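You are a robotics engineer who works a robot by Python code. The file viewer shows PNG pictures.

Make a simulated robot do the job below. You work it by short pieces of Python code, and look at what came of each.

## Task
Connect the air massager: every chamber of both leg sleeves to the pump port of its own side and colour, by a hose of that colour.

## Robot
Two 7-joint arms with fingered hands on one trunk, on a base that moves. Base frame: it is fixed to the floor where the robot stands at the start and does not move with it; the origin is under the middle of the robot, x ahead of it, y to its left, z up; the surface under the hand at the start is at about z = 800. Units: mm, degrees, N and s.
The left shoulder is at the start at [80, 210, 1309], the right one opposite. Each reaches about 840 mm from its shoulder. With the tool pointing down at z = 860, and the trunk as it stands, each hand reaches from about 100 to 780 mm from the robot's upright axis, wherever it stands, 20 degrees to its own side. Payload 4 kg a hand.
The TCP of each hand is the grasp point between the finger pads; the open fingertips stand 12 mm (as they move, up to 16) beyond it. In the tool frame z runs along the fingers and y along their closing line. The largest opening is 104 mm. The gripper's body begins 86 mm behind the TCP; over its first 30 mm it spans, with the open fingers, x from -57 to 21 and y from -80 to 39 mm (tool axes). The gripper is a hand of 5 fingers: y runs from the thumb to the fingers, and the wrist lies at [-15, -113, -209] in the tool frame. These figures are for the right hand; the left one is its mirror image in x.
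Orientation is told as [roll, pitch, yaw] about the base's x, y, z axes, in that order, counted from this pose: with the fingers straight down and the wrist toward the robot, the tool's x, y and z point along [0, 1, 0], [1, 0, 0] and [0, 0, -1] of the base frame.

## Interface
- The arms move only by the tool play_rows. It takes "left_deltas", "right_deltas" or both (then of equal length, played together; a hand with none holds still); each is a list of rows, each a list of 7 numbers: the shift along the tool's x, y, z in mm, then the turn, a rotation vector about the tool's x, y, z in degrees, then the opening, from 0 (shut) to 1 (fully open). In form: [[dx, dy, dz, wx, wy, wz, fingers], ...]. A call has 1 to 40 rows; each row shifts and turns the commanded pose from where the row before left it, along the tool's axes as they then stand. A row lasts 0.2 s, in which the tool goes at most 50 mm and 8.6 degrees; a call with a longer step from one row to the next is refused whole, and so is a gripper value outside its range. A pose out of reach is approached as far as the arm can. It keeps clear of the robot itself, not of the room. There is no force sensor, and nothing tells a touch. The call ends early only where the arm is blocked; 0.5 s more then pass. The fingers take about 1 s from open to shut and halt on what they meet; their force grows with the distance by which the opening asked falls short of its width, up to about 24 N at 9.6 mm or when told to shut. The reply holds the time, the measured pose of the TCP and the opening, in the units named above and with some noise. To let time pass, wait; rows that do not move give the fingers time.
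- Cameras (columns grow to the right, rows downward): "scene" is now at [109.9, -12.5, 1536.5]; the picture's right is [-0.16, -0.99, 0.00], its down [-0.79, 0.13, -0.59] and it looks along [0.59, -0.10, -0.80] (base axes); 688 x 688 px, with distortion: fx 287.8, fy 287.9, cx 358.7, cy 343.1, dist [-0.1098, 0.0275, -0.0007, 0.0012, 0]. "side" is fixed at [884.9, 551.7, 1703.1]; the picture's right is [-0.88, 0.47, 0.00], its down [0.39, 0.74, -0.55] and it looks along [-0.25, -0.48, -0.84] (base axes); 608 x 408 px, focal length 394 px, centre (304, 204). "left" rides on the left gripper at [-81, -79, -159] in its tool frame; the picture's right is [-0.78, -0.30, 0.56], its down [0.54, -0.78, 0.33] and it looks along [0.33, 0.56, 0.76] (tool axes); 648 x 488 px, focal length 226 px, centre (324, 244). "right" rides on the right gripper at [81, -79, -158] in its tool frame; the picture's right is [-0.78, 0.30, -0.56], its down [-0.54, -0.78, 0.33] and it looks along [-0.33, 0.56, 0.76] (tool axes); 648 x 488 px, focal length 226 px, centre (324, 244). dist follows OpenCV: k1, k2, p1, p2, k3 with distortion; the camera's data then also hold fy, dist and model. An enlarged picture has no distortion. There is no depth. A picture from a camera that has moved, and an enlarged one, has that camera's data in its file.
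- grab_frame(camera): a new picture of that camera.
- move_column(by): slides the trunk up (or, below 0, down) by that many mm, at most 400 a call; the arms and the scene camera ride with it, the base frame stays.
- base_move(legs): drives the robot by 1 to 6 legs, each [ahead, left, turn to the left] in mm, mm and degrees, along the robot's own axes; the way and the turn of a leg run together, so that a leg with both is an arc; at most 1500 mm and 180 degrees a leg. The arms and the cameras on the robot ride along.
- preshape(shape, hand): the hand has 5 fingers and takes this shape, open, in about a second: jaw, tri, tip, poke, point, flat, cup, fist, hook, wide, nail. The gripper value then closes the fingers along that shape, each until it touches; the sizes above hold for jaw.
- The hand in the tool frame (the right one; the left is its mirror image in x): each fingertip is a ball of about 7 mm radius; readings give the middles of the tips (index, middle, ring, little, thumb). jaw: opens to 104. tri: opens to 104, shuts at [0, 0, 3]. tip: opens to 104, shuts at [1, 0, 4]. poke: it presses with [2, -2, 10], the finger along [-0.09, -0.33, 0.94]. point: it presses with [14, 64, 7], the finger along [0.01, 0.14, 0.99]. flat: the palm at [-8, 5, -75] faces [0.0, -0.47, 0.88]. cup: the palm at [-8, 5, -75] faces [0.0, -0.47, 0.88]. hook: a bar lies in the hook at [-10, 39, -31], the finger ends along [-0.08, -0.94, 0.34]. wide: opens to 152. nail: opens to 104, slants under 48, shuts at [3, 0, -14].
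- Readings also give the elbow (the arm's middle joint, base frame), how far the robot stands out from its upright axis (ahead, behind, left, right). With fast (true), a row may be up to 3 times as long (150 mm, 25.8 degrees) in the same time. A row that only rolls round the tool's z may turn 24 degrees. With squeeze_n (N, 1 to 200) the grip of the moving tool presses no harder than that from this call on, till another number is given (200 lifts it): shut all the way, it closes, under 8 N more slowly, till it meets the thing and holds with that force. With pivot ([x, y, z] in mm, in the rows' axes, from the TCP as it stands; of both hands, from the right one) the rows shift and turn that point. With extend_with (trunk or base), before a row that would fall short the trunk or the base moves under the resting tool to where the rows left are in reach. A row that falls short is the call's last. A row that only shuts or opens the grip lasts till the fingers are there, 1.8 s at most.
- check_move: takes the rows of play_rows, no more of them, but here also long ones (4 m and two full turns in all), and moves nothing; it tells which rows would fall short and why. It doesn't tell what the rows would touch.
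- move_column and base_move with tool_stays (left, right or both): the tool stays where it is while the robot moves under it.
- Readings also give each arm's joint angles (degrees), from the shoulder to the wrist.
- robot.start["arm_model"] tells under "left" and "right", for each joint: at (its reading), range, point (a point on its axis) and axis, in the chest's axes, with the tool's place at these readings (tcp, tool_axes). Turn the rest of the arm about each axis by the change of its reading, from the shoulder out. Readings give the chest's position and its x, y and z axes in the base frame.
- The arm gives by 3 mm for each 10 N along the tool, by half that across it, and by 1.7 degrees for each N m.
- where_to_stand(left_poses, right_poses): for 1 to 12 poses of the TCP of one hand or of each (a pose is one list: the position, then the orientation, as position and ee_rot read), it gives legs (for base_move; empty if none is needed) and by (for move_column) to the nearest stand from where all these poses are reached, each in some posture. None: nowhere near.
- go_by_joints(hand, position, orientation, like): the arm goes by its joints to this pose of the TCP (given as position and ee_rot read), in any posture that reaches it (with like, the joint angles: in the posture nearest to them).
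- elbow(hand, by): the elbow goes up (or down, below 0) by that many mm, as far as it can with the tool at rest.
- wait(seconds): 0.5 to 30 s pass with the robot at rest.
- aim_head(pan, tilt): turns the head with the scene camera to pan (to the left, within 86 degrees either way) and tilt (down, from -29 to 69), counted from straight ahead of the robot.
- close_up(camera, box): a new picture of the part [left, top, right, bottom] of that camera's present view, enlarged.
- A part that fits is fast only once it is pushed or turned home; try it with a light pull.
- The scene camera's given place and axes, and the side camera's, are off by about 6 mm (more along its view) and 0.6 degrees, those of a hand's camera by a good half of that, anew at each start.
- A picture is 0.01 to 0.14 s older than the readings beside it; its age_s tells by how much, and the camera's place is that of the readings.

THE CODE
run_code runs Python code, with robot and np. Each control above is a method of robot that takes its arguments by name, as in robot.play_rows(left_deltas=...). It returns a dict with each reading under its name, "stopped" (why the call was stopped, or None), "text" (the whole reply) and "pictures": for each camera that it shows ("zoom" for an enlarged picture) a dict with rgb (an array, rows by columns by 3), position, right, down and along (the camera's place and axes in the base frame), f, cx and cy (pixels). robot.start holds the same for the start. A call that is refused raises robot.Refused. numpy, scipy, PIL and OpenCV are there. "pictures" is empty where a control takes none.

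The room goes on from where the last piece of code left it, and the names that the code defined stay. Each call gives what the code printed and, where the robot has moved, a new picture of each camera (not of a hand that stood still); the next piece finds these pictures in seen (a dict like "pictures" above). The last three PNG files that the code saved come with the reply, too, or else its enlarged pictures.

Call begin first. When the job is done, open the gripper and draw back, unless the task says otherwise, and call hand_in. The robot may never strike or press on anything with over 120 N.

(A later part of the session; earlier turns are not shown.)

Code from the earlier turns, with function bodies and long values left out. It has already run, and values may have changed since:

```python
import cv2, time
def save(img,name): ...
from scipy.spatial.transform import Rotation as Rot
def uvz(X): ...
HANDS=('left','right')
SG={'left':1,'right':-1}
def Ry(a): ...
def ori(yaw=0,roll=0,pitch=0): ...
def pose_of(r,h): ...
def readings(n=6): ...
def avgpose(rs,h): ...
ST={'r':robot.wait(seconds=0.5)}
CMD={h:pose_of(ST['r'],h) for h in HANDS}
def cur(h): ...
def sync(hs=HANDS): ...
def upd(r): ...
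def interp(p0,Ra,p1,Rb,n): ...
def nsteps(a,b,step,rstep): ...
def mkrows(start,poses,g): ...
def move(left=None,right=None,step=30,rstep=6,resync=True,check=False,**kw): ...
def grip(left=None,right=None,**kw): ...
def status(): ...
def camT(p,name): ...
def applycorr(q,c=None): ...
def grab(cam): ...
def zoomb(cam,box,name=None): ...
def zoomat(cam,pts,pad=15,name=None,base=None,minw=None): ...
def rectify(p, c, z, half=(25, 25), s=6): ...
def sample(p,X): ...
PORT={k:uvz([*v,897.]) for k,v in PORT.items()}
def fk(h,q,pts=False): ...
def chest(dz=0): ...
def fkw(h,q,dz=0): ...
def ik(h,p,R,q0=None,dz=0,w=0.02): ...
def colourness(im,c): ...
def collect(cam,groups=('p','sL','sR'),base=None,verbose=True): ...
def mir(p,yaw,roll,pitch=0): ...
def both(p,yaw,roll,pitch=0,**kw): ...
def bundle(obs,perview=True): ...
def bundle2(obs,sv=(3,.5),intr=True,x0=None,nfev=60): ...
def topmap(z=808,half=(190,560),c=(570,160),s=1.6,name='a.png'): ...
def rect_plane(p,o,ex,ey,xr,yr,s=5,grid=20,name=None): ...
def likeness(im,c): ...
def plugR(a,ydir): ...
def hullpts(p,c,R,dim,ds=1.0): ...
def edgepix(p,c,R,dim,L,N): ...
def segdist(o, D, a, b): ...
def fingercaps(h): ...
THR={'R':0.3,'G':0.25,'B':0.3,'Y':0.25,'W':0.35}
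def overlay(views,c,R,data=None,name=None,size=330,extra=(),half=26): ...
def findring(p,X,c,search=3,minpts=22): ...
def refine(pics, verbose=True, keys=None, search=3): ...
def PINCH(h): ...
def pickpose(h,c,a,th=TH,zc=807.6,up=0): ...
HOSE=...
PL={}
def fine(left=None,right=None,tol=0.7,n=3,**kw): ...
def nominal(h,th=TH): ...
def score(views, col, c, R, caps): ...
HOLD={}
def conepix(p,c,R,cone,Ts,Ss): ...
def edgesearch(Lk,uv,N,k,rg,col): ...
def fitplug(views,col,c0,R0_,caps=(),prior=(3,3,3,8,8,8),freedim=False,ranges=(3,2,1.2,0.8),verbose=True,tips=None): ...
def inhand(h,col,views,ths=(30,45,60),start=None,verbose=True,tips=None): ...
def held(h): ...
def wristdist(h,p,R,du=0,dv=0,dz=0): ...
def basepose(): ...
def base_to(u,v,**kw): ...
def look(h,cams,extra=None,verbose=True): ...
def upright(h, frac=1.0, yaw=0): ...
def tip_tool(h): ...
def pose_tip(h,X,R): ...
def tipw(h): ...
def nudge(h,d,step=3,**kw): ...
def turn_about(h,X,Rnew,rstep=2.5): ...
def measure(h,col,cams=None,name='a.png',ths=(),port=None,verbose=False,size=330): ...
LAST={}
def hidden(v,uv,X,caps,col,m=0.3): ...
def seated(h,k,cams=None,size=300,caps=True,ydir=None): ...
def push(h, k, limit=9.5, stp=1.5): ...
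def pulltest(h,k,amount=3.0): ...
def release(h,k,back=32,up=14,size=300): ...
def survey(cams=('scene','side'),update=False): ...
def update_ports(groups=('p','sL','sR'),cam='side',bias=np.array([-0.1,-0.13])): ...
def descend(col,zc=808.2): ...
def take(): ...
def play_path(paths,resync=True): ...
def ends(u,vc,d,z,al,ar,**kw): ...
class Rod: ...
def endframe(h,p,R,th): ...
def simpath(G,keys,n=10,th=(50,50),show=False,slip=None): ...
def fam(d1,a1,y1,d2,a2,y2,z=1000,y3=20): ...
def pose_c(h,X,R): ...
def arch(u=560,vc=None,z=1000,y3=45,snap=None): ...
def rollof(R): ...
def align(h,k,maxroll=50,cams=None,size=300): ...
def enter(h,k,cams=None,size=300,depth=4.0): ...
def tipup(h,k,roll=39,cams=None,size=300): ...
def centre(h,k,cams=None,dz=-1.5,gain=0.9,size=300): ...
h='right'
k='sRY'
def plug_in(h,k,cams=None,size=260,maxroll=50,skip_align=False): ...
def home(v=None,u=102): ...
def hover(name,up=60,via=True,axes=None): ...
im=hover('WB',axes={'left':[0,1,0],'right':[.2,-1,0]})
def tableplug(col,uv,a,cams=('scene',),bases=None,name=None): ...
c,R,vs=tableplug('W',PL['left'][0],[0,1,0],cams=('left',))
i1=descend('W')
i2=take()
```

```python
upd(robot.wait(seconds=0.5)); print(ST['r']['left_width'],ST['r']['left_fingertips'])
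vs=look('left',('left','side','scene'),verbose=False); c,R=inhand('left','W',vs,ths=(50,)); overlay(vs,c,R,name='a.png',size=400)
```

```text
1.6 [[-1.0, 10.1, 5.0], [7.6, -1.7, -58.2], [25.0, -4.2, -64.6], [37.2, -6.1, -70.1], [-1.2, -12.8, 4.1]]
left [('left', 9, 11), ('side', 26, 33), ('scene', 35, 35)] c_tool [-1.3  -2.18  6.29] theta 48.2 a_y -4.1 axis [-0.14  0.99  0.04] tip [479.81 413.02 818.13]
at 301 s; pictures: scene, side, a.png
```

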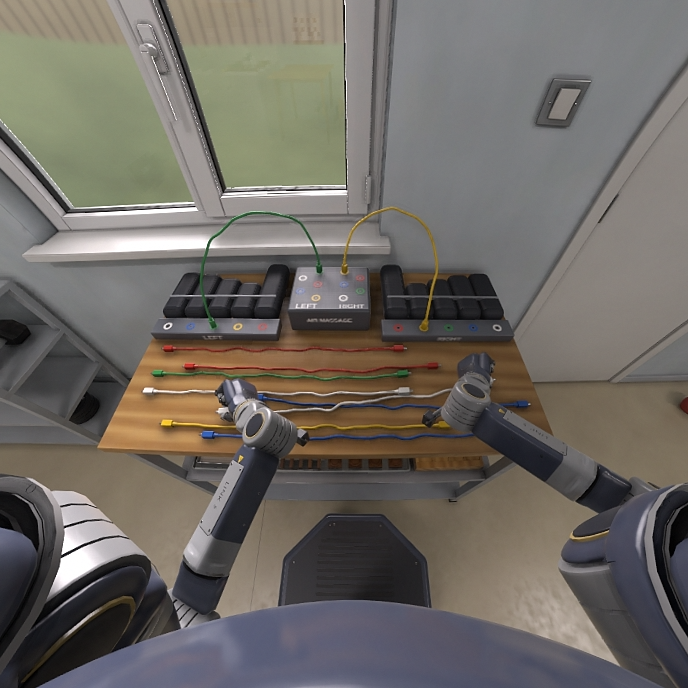

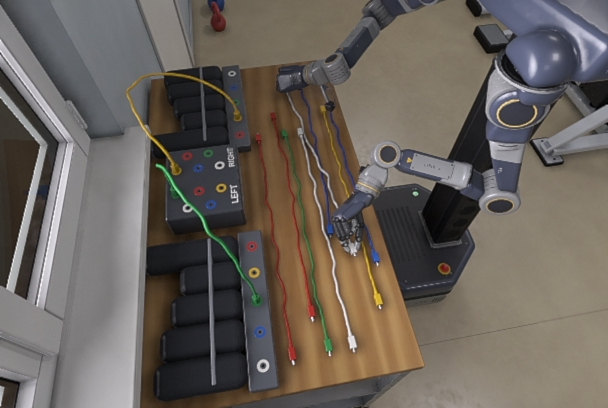

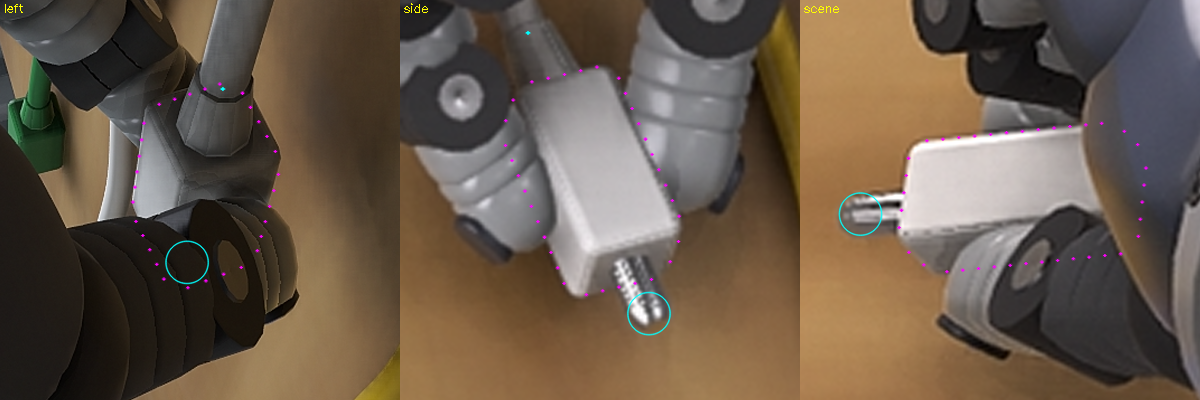

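```python
HOLD.clear()
arch(u=545,vc=90)
base_to(102,330)
move(left=((640,560,990),ori(25,-44)),right=((720,255,990),ori(-55,44)),step=20)
for h in HANDS:
    vs=look(h,(h,'scene','side'),verbose=False); c,R=inhand(h,'W',vs)
move(left=((690,520,940),ori(10,-44)),right=((850,246,950),ori(-55,46)),step=12); status()
h='right';k='pLW'
i1=measure(h,'W',port=k,ths=(30,45))
```

```text
29 every row is in reach
base [100.7 322.6   0. ]
left [('left', 10, 12), ('scene', 30, 34), ('side', 13, 15)] c_tool [-3.36  0.04  3.62] theta 48.6 a_y -5.5 axis [-0.07 -0.08 -0.99] tip [641.4  552.3  966.58]
right [('right', 12, 16), ('scene', 0, 0), ('side', 28, 30)] c_tool [-1.59  2.1   4.76] theta 23.5 a_y 1.5 axis [-0.3  -0.24 -0.92] tip [715.61 250.66 963.44]
off target right [-0.23 -3.22  0.9 ] 0.2
[]
left [690.06 520.09 939.6 ] rpy [-44.   -0.1  10. ] w 0.1 q [-22.3, 47.1, 63.7, 87.8, 10.5, -92.2, -12.5] elbow [366.34 438.46 978.4 ]
right [849.77 242.78 950.9 ] rpy [ 45.8   0.  -55. ] w 15.6 q [-34.8, 54.1, 41.0, 59.9, -45.1, -48.3, 73.9] elbow [ 363.24  255.45 1002.8 ]
chest [ 101.31  323.12 1188.3 ] t 317.9
right [('right', 16, 17), ('left', 19, 22), ('scene', 0, 0), ('side', 17, 23)] c_tool [-1.36  0.71  5.94] theta 17.1 a_y -2.8 axis [-0.4  -0.22 -0.89] tip [843.66 239.02 925.34]
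   tip-port [-26.95  -7.    40.37] tilt 27.2 cmd-cur [0. 0. 0.]
at 321 s; pictures: scene, right, left, side, a.png
```

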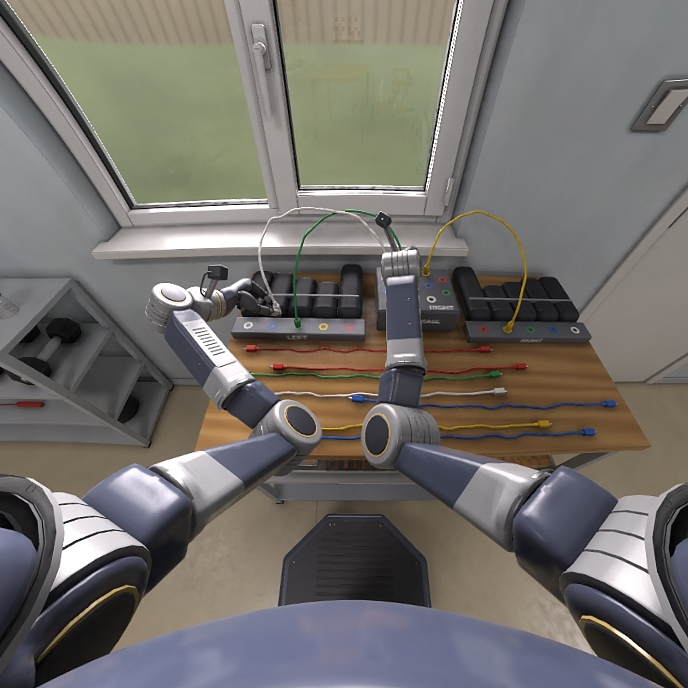

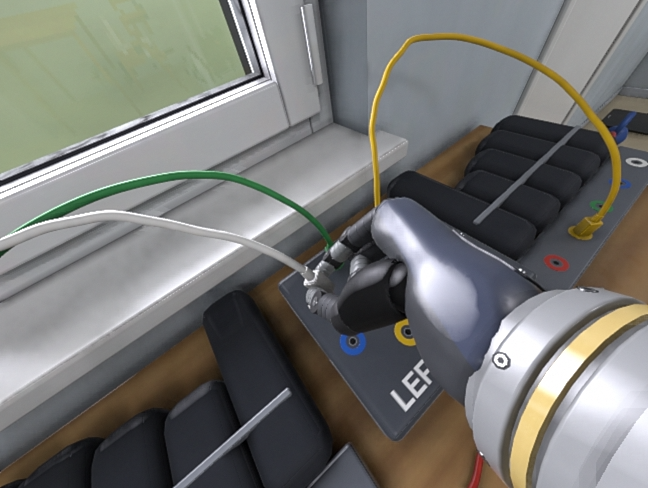

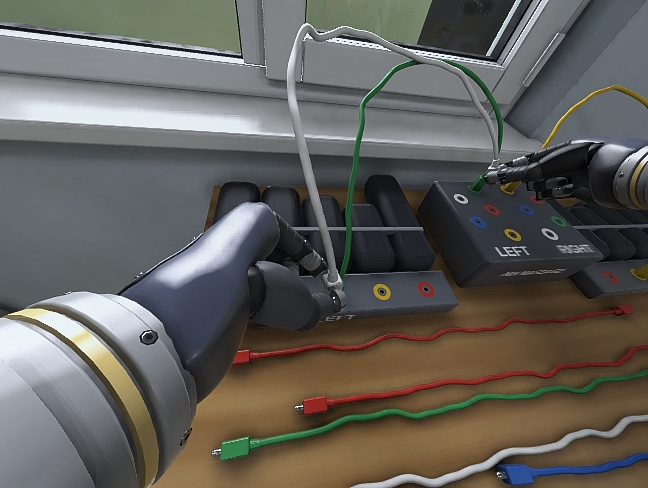

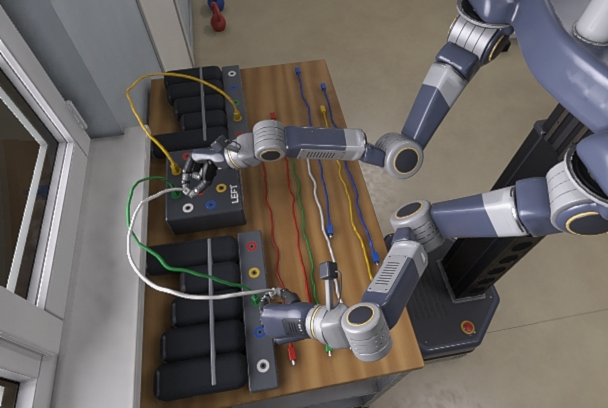

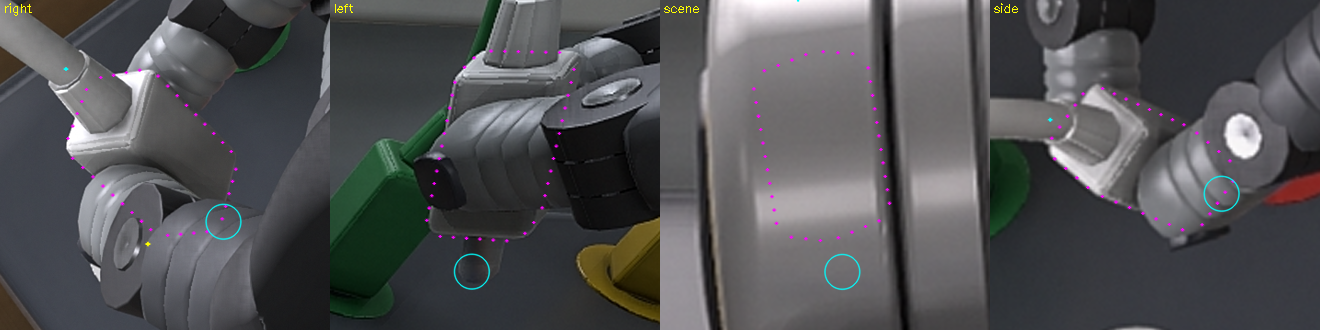

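```python
def lean(h,deg,rstep=3):
    ch=cur('left')[0]-cur('right')[0]; ch[2]=0; ch/=np.linalg.norm(ch)
    move(**{h:(cur(h)[0],Rot.from_rotvec(ch*np.radians(deg)).as_matrix()@cur(h)[1])},rstep=rstep)
lean('left',-18); lean('right',-12); status()
i1=measure(h,'W',port=k,ths=(30,45),cams=('right','left','side'))
```

```text
left [688.26 520.77 940.3 ] rpy [-37.8 -17.1   8.9] w 0.9 q [-29.9, 38.1, 66.9, 95.4, 22.4, -79.9, -23.9] elbow [322.44 429.25 950.4 ]
right [850.25 243.25 950.8 ] rpy [ 58.1  -0.9 -55. ] w 15.5 q [-36.5, 47.1, 42.5, 64.3, -38.8, -35.6, 77.9] elbow [338.54 247.32 976.2 ]
chest [ 100.99  323.12 1188.3 ] t 324.2
right [('right', 13, 13), ('left', 21, 23), ('side', 29, 33)] c_tool [-1.22  0.58  4.83] theta 25.0 a_y -0.6 axis [-0.1  -0.07 -0.99] tip [851.24 243.02 924.39]
   tip-port [-19.36  -3.    39.42] tilt 6.9 cmd-cur [0. 0. 0.]
at 326 s; pictures: scene, right, left, side, a.png
```

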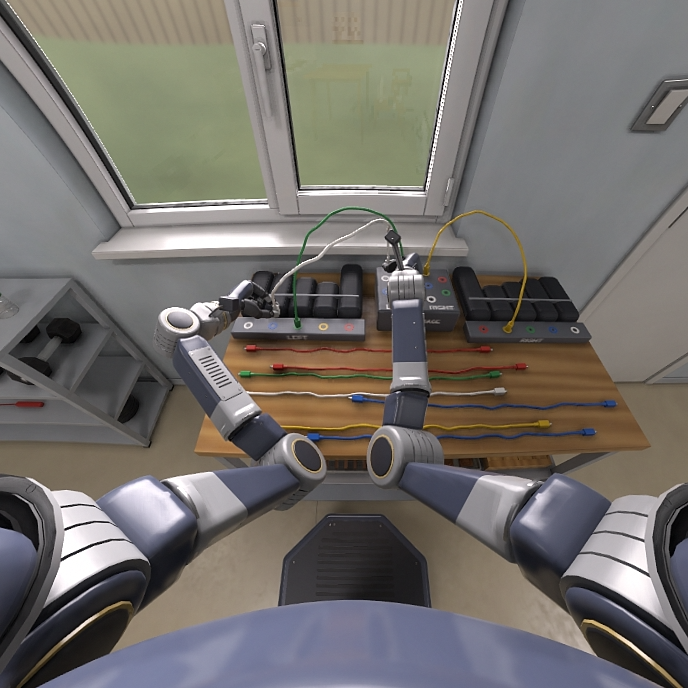

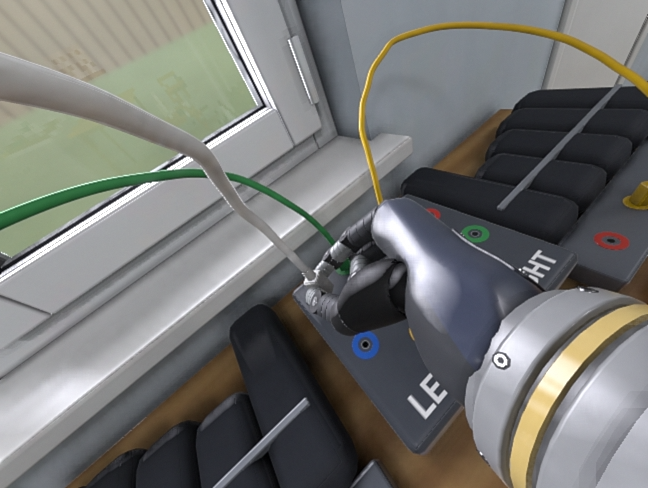

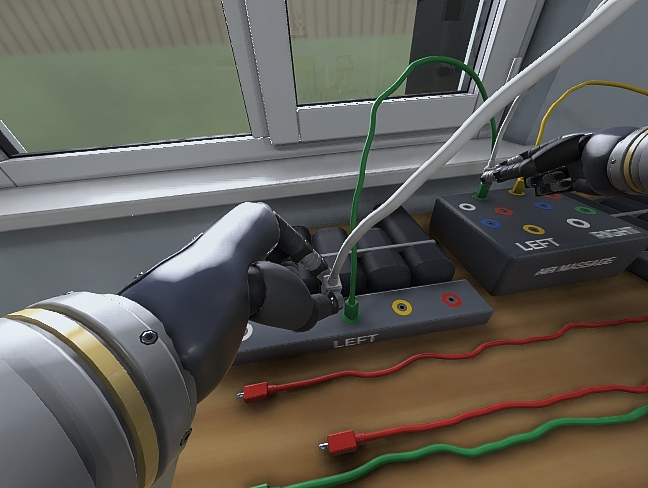

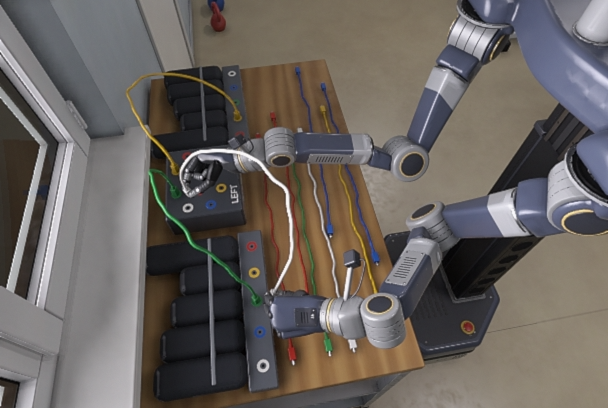

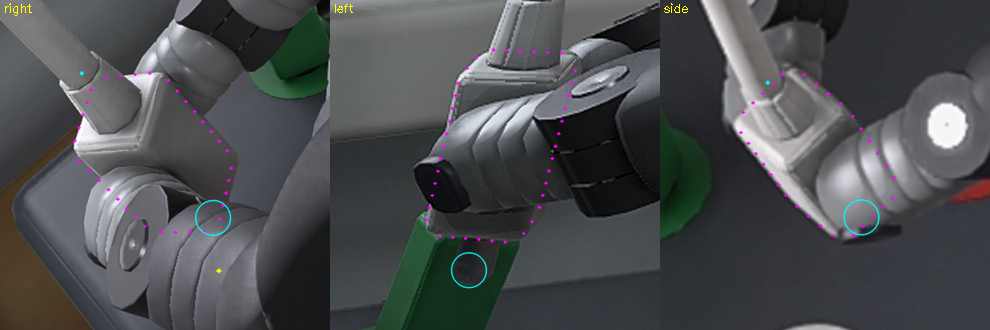

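```python
def ease(h,n=10,t=0.8):
    upd(robot.play_rows(**{h+'_deltas':[[0,0,0,0,0,0,0]]*int(t/0.2)},squeeze_n=n))
    upd(robot.play_rows(**{h+'_deltas':[[0,0,0,0,0,0,0]]*2},squeeze_n=200))
ease(h,10,1.0)
i1=measure(h,'W',port=k,ths=(30,45,60),cams=('right','left','side')); print(ST['r'][h+'_fingertips'])
```

```text
right [('right', 12, 12), ('left', 11, 12), ('side', 29, 30)] c_tool [-1.16  0.64  6.17] theta 29.8 a_y -1.9 axis [-0.04 -0.01 -1.  ] tip [853.54 244.94 923.38]
   tip-port [-17.07  -1.08  38.41] tilt 2.2 cmd-cur [0.06 0.13 0.2 ]
[[0.8, 12.6, 4.2], [-8.9, -3.0, -58.2], [-24.3, -4.3, -64.9], [-36.6, -5.2, -70.2], [0.7, -12.4, 3.4]]
at 329 s; pictures: scene, right, side, a.png
```

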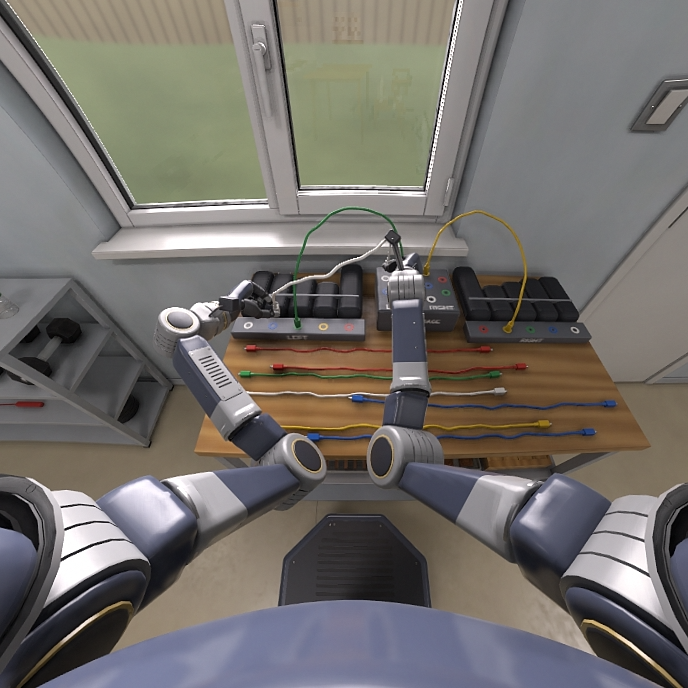

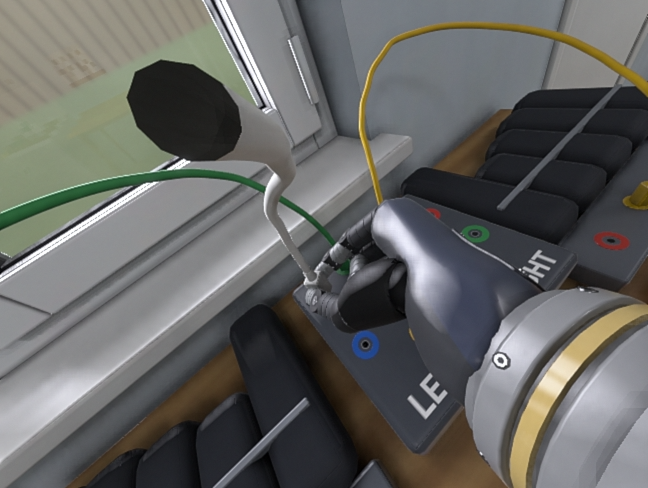

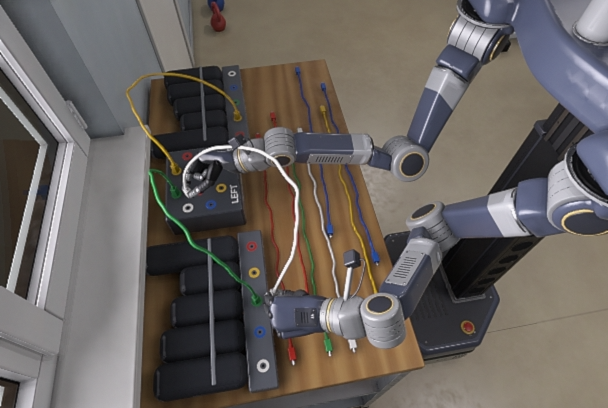

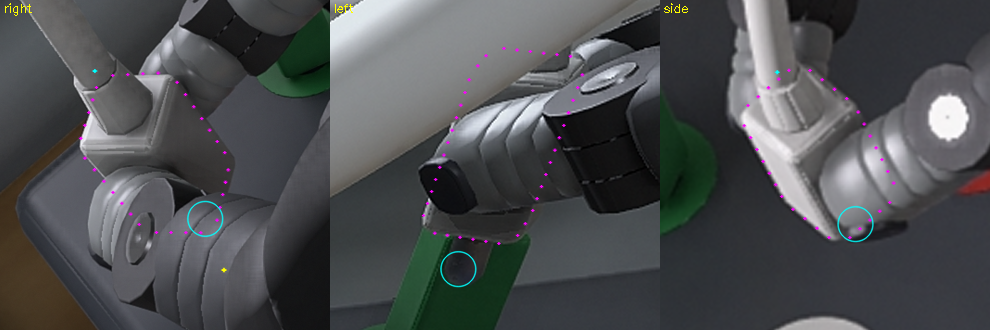

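```python
cams=('right','left','side')
move(right=(cur(h)[0]+[17,0,-10],cur(h)[1]),step=6)
im=align(h,k,maxroll=53,cams=cams); save(im,'a.png')
```

```text
hand [ 53.05  -1.85 -55.25]
right [('right', 11, 12), ('left', 21, 22), ('side', 26, 26)] c_tool [-0.48  0.51  5.71] theta 30.2 a_y -2.9 axis [-0.11 -0.05 -0.99] tip [869.69 246.06 893.36]
   tip-port [-0.92  0.03  8.39] tilt 6.8 cmd-cur [0. 0. 0.]
right [('right', 9, 13), ('left', 1, 12), ('side', 25, 26)] c_tool [-1.01  0.01  7.35] theta 30.4 a_y -4.9 axis [-0.12 -0.02 -0.99] tip [870.32 247.84 886.56]
   tip-port [-0.29  1.82  1.59] tilt 7.3 cmd-cur [ 0.45 -0.19 -0.49]
right [('right', 12, 13), ('left', 10, 13), ('side', 23, 24)] c_tool [-0.76 -0.16  6.87] theta 30.4 a_y -2.4 axis [-0.1  -0.06 -0.99] tip [871.45 246.05 887.21]
   tip-port [0.84 0.03 2.24] tilt 6.6 cmd-cur [-0.11 -1.02  0.22]
at 335 s; pictures: scene, right, side, a.png
```

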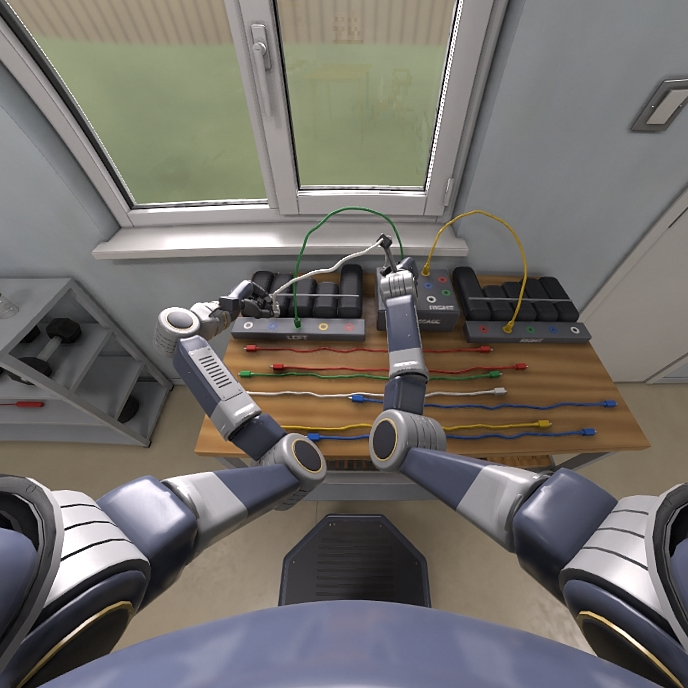

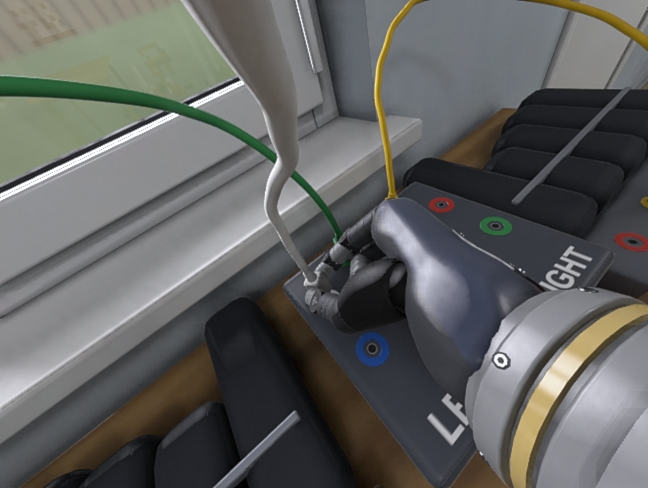

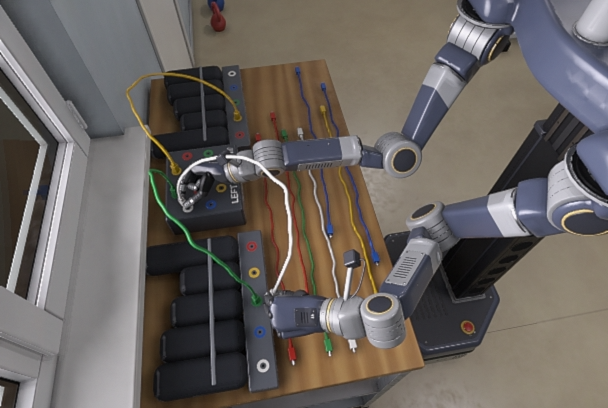

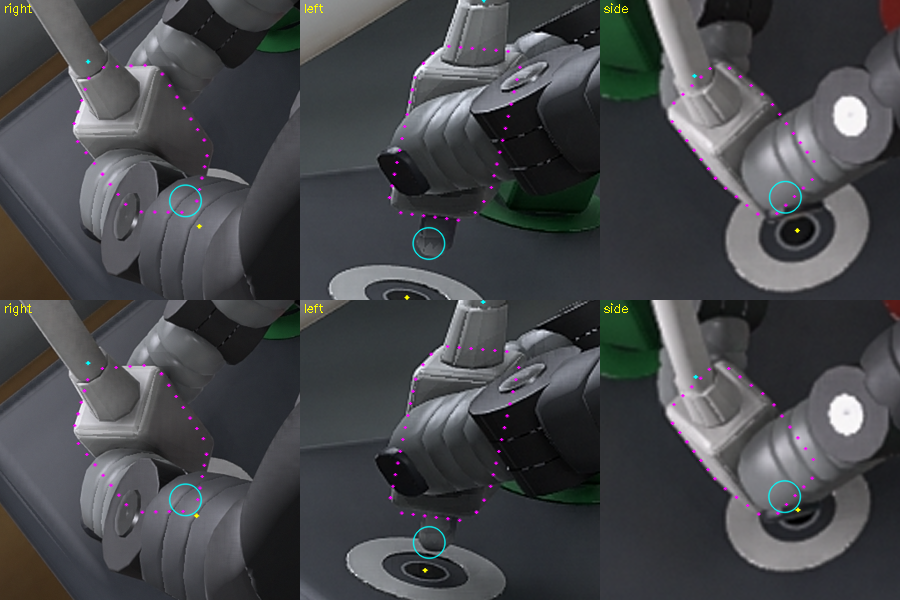

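```python
def plug_in(h,k,cams=None,size=260,maxroll=50,stage=0):
    cams=cams or (h,'left' if h=='right' else 'right','scene','side'); ims=[]
    def fin(ok):
        w=max(i.shape[1] for i in ims); save(np.concatenate([np.pad(i,((0,0),(0,w-i.shape[1]),(0,0))) for i in ims[-4:]],0),'a.png'); return ok
    if stage==0:
        ims.append(align(h,k,maxroll,cams,size)[size:]); d=tipw(h)-PORT[k]
        if np.linalg.norm(d[:2])>1.5: print('not aligned'); return fin(False)
    if stage<=1: im=enter(h,k,cams,size,depth=6.0)
    else: im=measure(h,k[2],port=k,cams=cams,size=size)
    for i in range(3):
        d=tipw(h)-PORT[k]; tilt=np.degrees(np.arccos(-held(h)[1][2,0]))
        if d[2]>-2 or np.linalg.norm(d[:2])>2.8: ims.append(im); print('not in the hole'); return fin(False)
        if d[2]<-4.3 and tilt<4.5: break
        e=(CMD[h][0]-cur(h)[0])[2]
        im=centre(h,k,cams,dz=-1.5 if e>-3 else 0,size=size)
    ims.append(im); d=tipw(h)-PORT[k]
    if d[2]>-3.6: print('not at the detent'); return fin(False)
    while rollof(CMD[h][1])>43:
        ims.append(tipup(h,k,roll=max(40,rollof(CMD[h][1])-8),cams=cams,size=size)); d=tipw(h)-PORT[k]
        if d[2]>-3.6 or np.linalg.norm(d[:2])>2.8: print('lost it'); return fin(False)
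        if (CMD[h][0]-cur(h)[0])[2]>-1.5: nudge(h,[0,0,-1.2])
    c,R=held(h); off=tipw(h)-c; off[2]=0
    if np.linalg.norm(off)>.8: nudge(h,off*.7,step=1)
    push(h,k); ims.append(seated(h,k,cams=cams,size=size))
    return fin((tipw(h)-PORT[k])[2]<-9)
ok=plug_in(h,k,cams,stage=1); print(ok)
```

```text
right [('right', 10, 10), ('left', 14, 19), ('side', 24, 24)] c_tool [1.   0.27 5.05] theta 31.1 a_y -9.0 axis [-0.15  0.05 -0.99] tip [870.34 247.45 882.17]
   tip-port [-0.27  1.42 -2.8 ] tilt 9.2 cmd-cur [-0.95 -0.59 -1.42]
right [('right', 10, 10), ('left', 7, 9), ('side', 20, 20)] c_tool [ 0.8  -0.85  5.75] theta 37.4 a_y -6.3 axis [-0.03  0.07 -1.  ] tip [869.43 248.72 881.14]
   tip-port [-1.18  2.69 -3.83] tilt 4.3 cmd-cur [-0.68  0.73 -2.72]
not in the hole
False
at 340 s; pictures: scene, right, side, a.png
```

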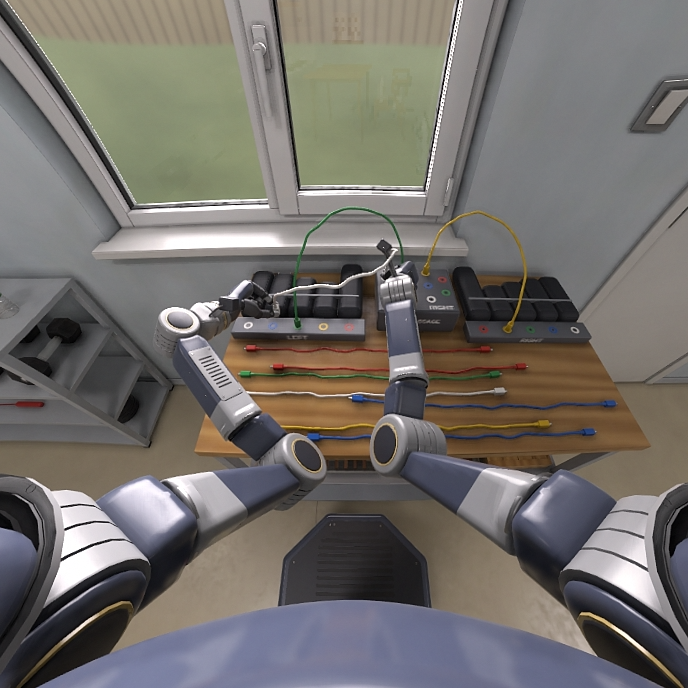

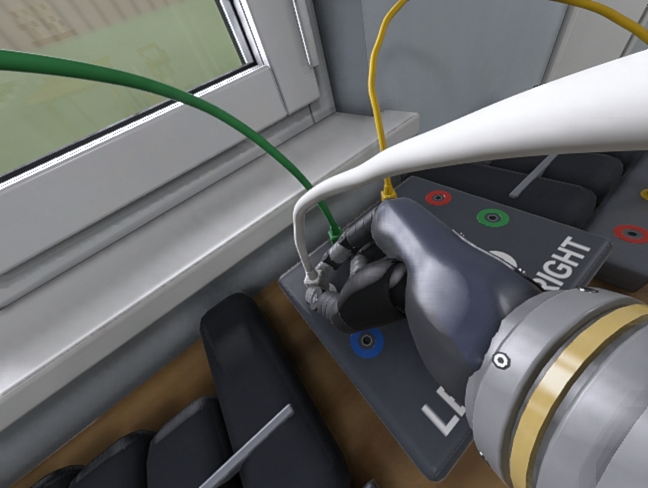

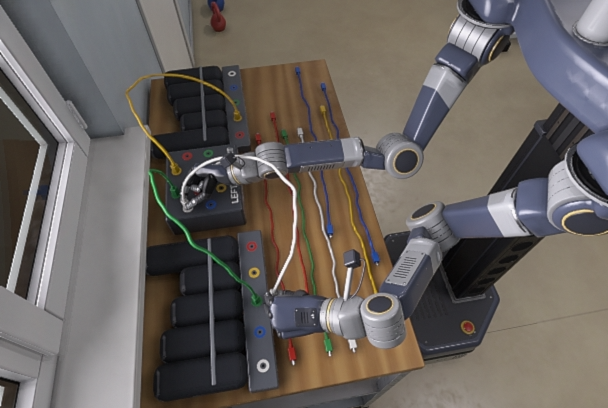

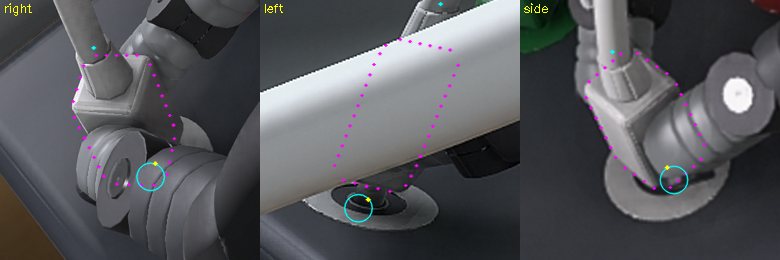

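```python
lean('left',8)
i1=measure(h,'W',port=k,cams=cams,size=400)
```

```text
right [('right', 13, 13), ('left', 21, 21), ('side', 11, 16)] c_tool [-0.2  -0.13  7.7 ] theta 37.3 a_y -3.7 axis [-0.01  0.03 -1.  ] tip [870.31 247.7  879.55]
   tip-port [-0.3   1.68 -5.42] tilt 1.9 cmd-cur [ 0.24  0.82 -3.12]
at 341 s; pictures: scene, left, side, a.png
```

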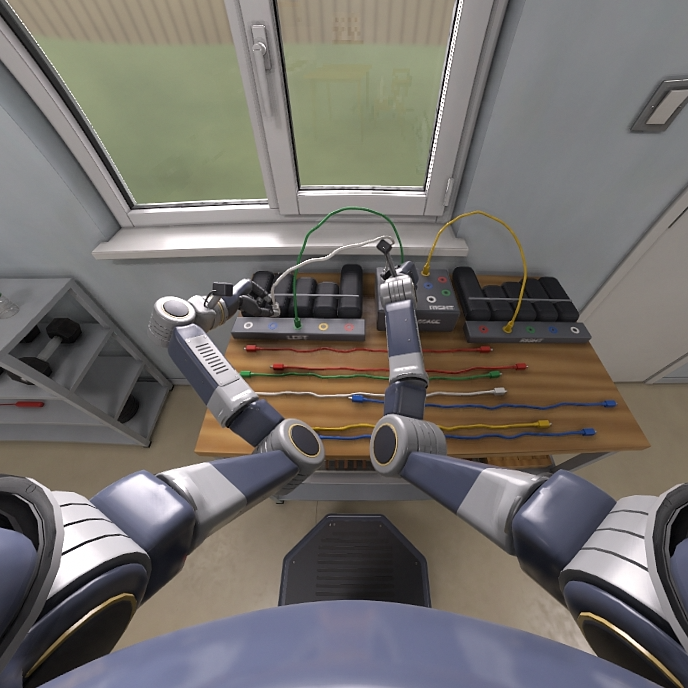

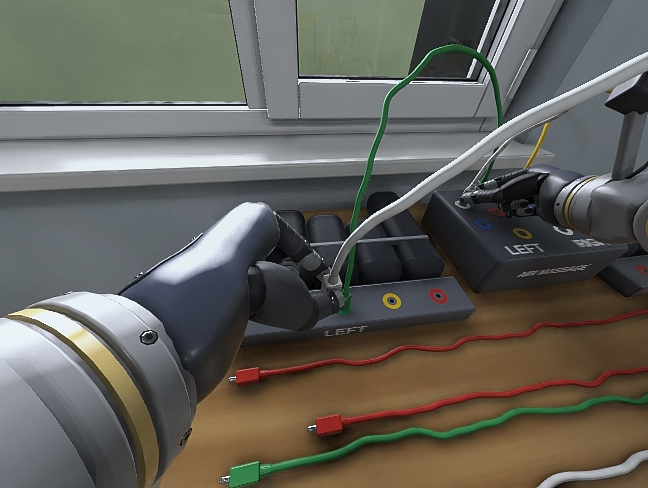

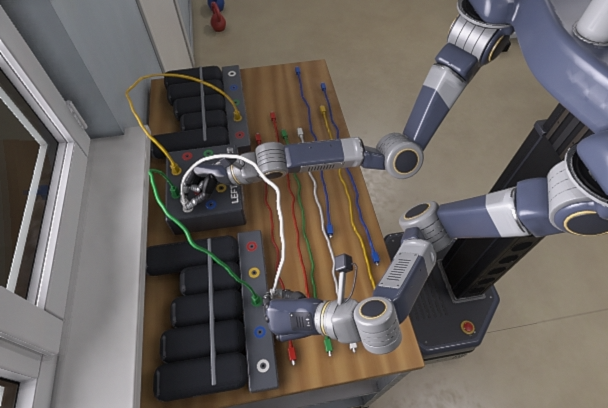

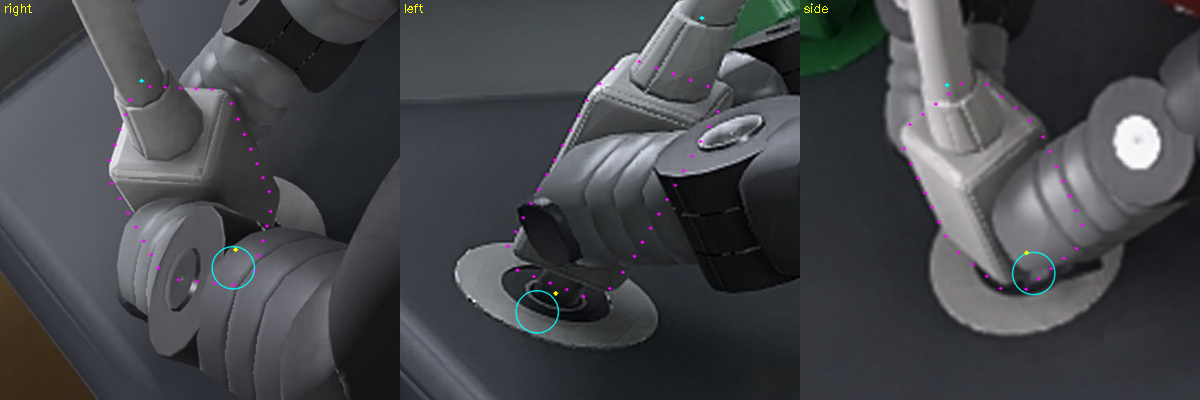

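```python
def finish(h,k,cams,size=260):
    ims=[]
    while rollof(CMD[h][1])>43:
        c,R=held(h); Rt=CMD[h][1]; ex=min(7,rollof(Rt)-40)
        X=np.r_[c[:2],c[2]]+(CMD[h][0]-cur(h)[0])
        turn_about(h,X,Rot.from_rotvec(Rt[:,1]*np.radians(ex*SG[h])).as_matrix()@Rt)
        p,Rt=cur(h); HOLD[h]=(Rt.T@(c-p),Rt.T@R)
        if (CMD[h][0]-cur(h)[0])[2]>-2: nudge(h,[0,0,-1.2])
    ims.append(measure(h,k[2],port=k,cams=cams,size=size)); d=tipw(h)-PORT[k]; ok=False
    if d[2]<-3.6 and np.linalg.norm(d[:2])<3:
        c,R=held(h); off=PORT[k]-c; off[2]=0; off=.5*off+.5*np.r_[(tipw(h)-c)[:2],0]
        if np.linalg.norm(off)>.8: nudge(h,off*.7,step=1)
        push(h,k); ims.append(seated(h,k,cams=cams,size=size)); ok=(tipw(h)-PORT[k])[2]<-9
    save(np.concatenate(ims,0),'a.png'); return ok
print(finish(h,k,cams,330))
```

```text
right [('right', 13, 14), ('left', 16, 19), ('side', 11, 16)] c_tool [0.46 0.16 7.37] theta 46.4 a_y -6.2 axis [-0.09  0.02 -1.  ] tip [869.7  248.86 879.96]
   tip-port [-0.91  2.84 -5.01] tilt 5.1 cmd-cur [-0.56 -0.72 -2.95]
need 4.9 e0 -2.8 [(0.3, -4.0), (0.4, -5.4), (2.0, -5.3), (2.3, -6.5), (2.1, -8.2), (3.4, -8.4), (5.0, -8.3), (5.9, -8.9), (6.0, -10.3)]
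pLW [('right', 11, 11), ('left', 19, 21), ('side', 10, 15)] tip-port [  0.78  -0.08 -10.49] tilt 1.7 cur z 902.1 cmd-cur [ -1.6   -0.87 -10.35]
True
at 350 s; pictures: scene, right, side, a.png
```

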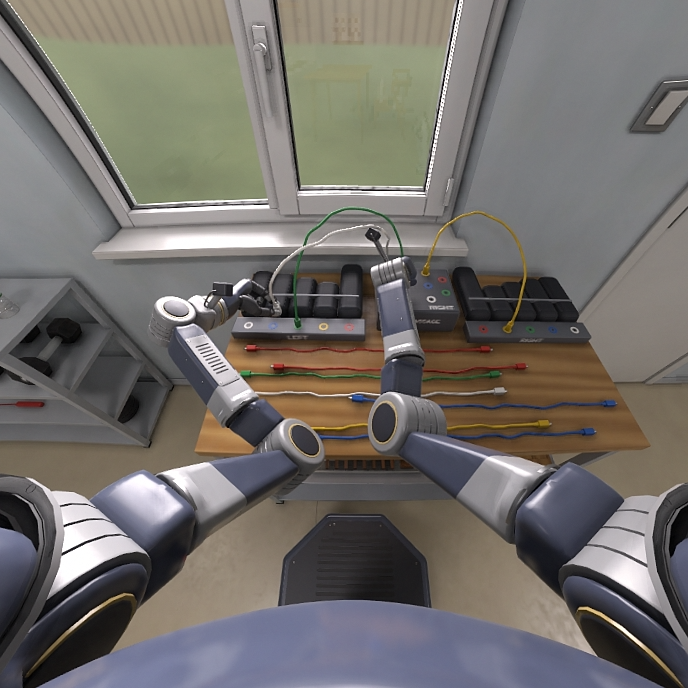

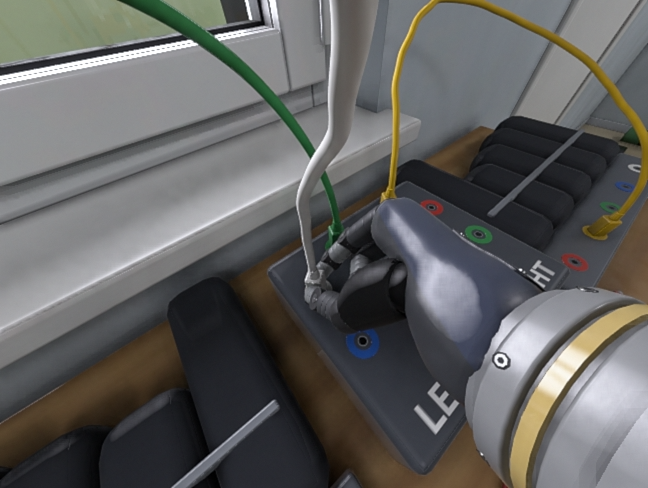

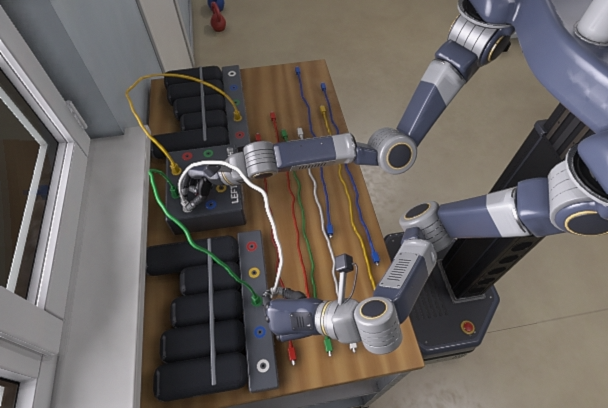

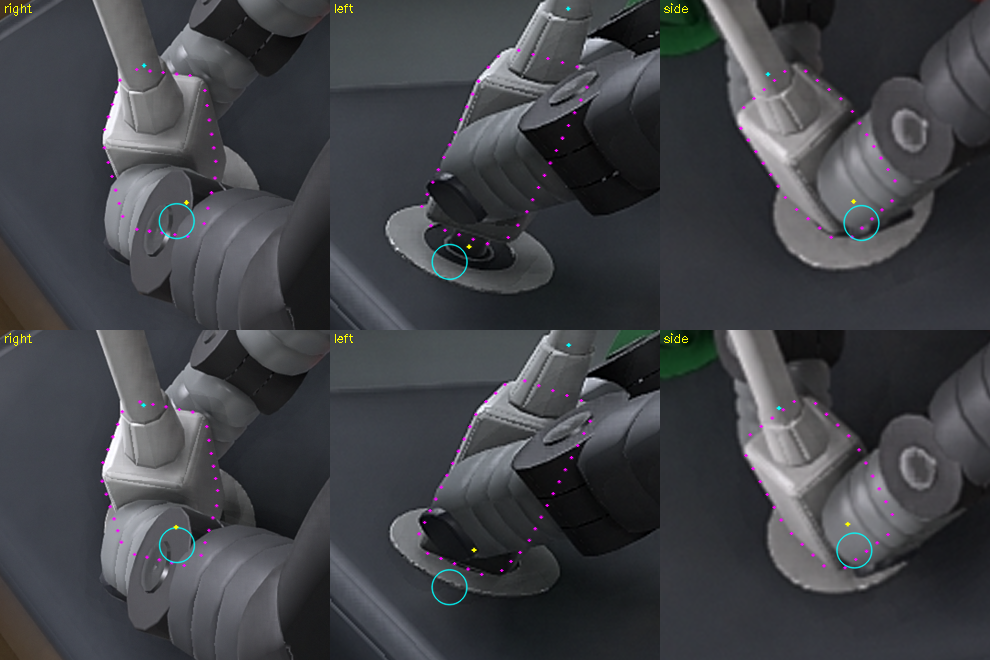

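```python
pulltest(h,k)
move(left=((690,560,940),ori(15,-42)),step=10,rstep=3)
im=release(h,k,size=400); save(im,'a.png')
```

```text
pull: hand rose 0.1 cmd-cur [-0.23  0.07  4.4 ]
pLW [('left', 54, 61), ('scene', 0, 0), ('side', 11, 17)] tip-port [  2.01  -3.47 -10.91] tilt 3.9 cur z 918.1 cmd-cur [0. 0. 0.]
at 358 s; pictures: scene, right, left, side, a.png
```

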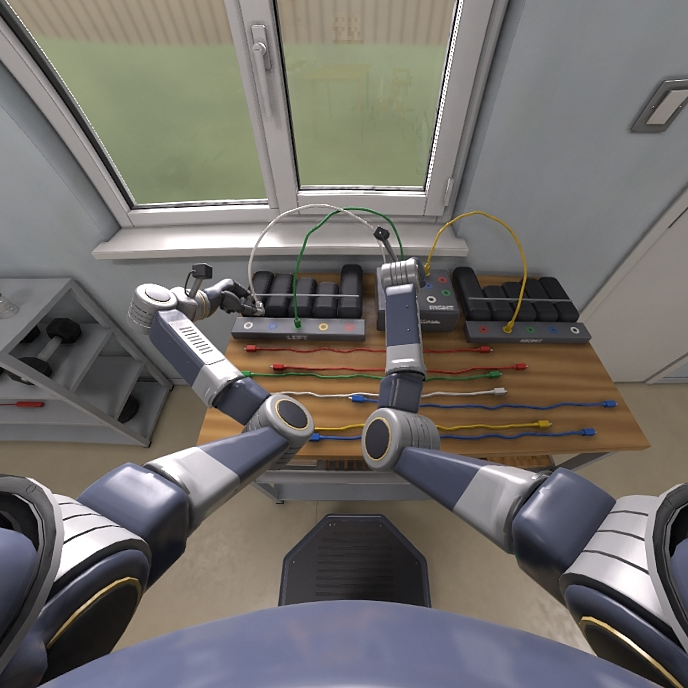

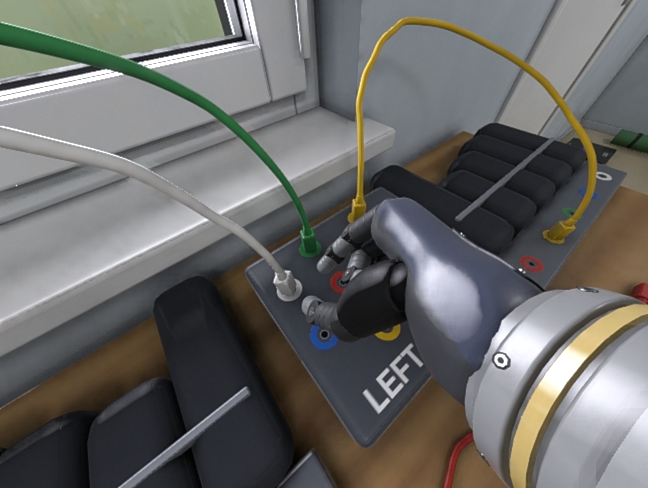

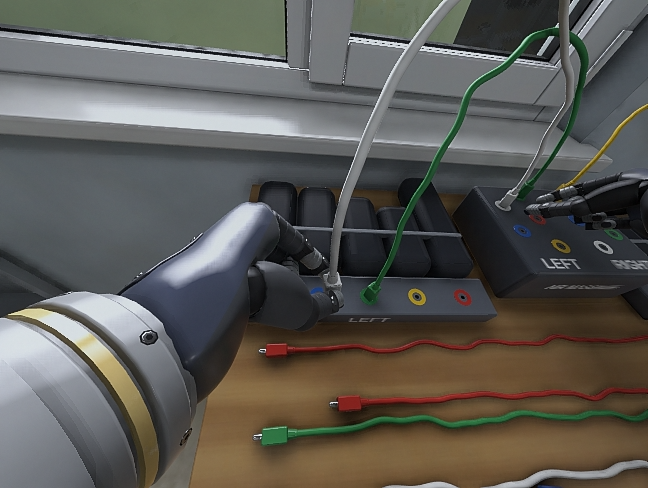

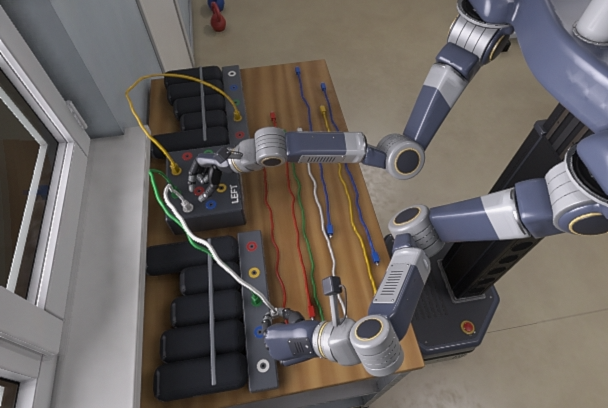

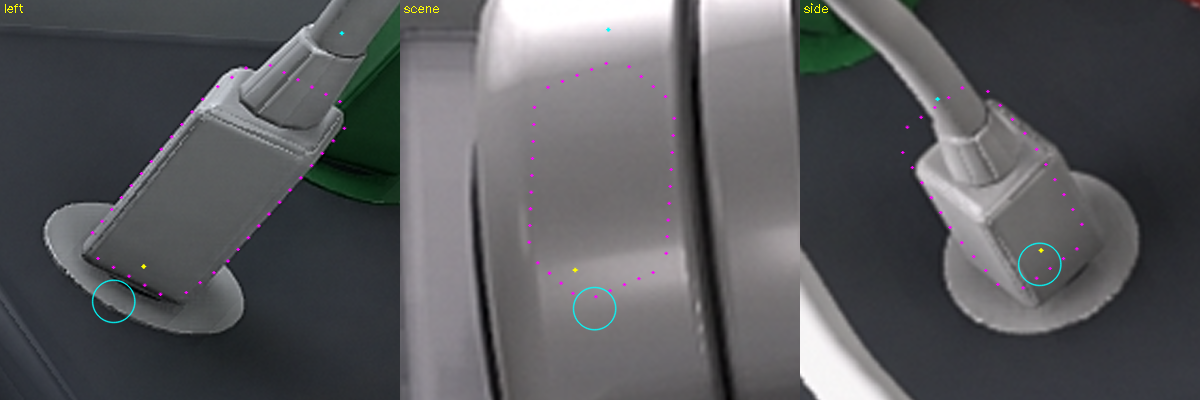

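```python
_lik=likeness
def likeness(im,c):
    if c!='W': return _lik(im,c)
    im=im.astype(float); x=im[...,2]-0.7*np.abs(im[...,0]-im[...,2])-0.7*np.abs(im[...,1]-im[...,2])
    return (np.minimum(x,88)-40)/48
THR['W']=0.6
vs=[v for v in LAST['vs'] if v['name']!='scene']+look(h,('right',),verbose=False)
for v in vs: v.pop('LW',None)
c,R,d=fitplug(vs,'W',PORT[k]+[0,0,14],plugR([0,0,-1],cur(h)[1][:,1]),(),prior=(4,1.5,1.5,15,3,3),ranges=(3,2,1.2,.8,.8)); print(c+R[:,0]*23-PORT[k])
overlay(vs,c,R,name='a.png',size=400)
```

```text
fit W c [870.72 247.37 898.7 ] axis [-0.04 -0.06 -1.  ] [('left', 51, 55), ('side', 6, 17), ('right', 19, 19)] 
[-0.86 -0.04 -9.21]
at 358 s; pictures: a.png
```

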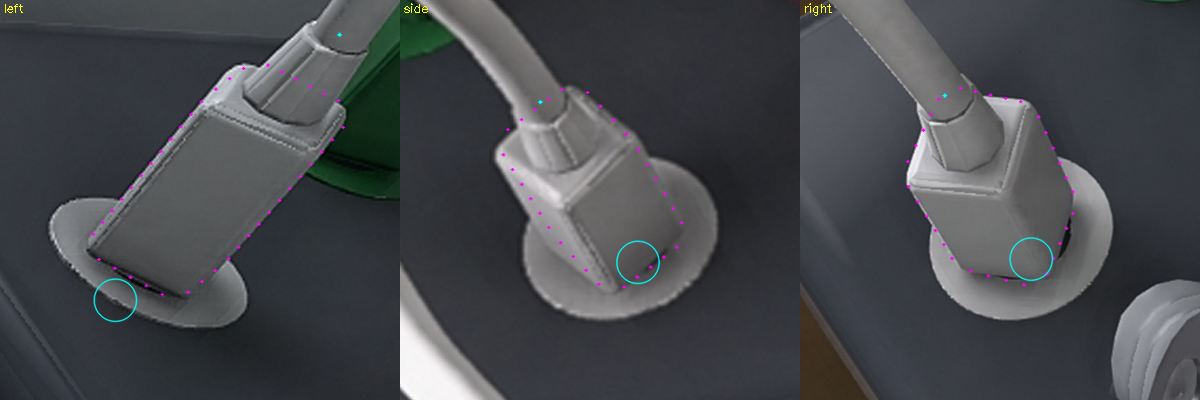

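```python
def to_sleeve(h,k,yaw=45,roll=44,view=None):
    o='left' if h=='right' else 'right'; s=SG[h]; p,Rt=cur(o)
    move(**{o:(np.array([max(p[0]-90,690),p[1],max(p[2]+30,945)]),Rt)},step=15)
    vp=np.array(view if view is not None else [650,PORT[k][1]-s*270,900],float)
    move(**{o:(vp+[0,0,50],ori(0,s*45))},step=20); move(**{o:(vp,ori(0,s*45))},step=20)
    update_ports(('sL' if h=='left' else 'sR',))
    move(**{h:(PORT[k]+[-5,0,65],ori(s*yaw,-s*roll))},step=12,rstep=4)
    return measure(h,k[2],port=k,ths=(20,35,50))
h='left';k='sLW'
im=to_sleeve(h,k); status()
```

```text
off target right [-0.9   2.39 -2.2 ] 0.2
[]
sL 3 shift [-0.01  0.    0.  ] res 0.08
left [('left', 15, 17), ('right', 10, 13), ('scene', 16, 19), ('side', 11, 11)] c_tool [-2.32  0.19  5.55] theta 54.7 a_y -3.4 axis [ 0.06 -0.14 -0.99] tip [733.   622.   871.19]
   tip-port [ 1.17 -7.3  40.76] tilt 9.1 cmd-cur [0. 0. 0.]
left [727.5 629.1 896.3] rpy [-43.8  -0.1  44.9] w 0.0 q [-25.4, 44.3, 71.6, 86.9, -0.2, -63.4, 4.3] elbow [354.74 431.12 972.3 ]
right [649.14 361.91 898.3 ] rpy [44.9 -0.1 -0.1] w 26.1 q [-46.5, 28.4, 44.5, 90.2, 17.5, -68.7, 13.9] elbow [255.6  214.27 916.9 ]
chest [ 100.93  323.   1187.6 ] t 365.6
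at 366 s; pictures: scene, right, left, side, a.png
```

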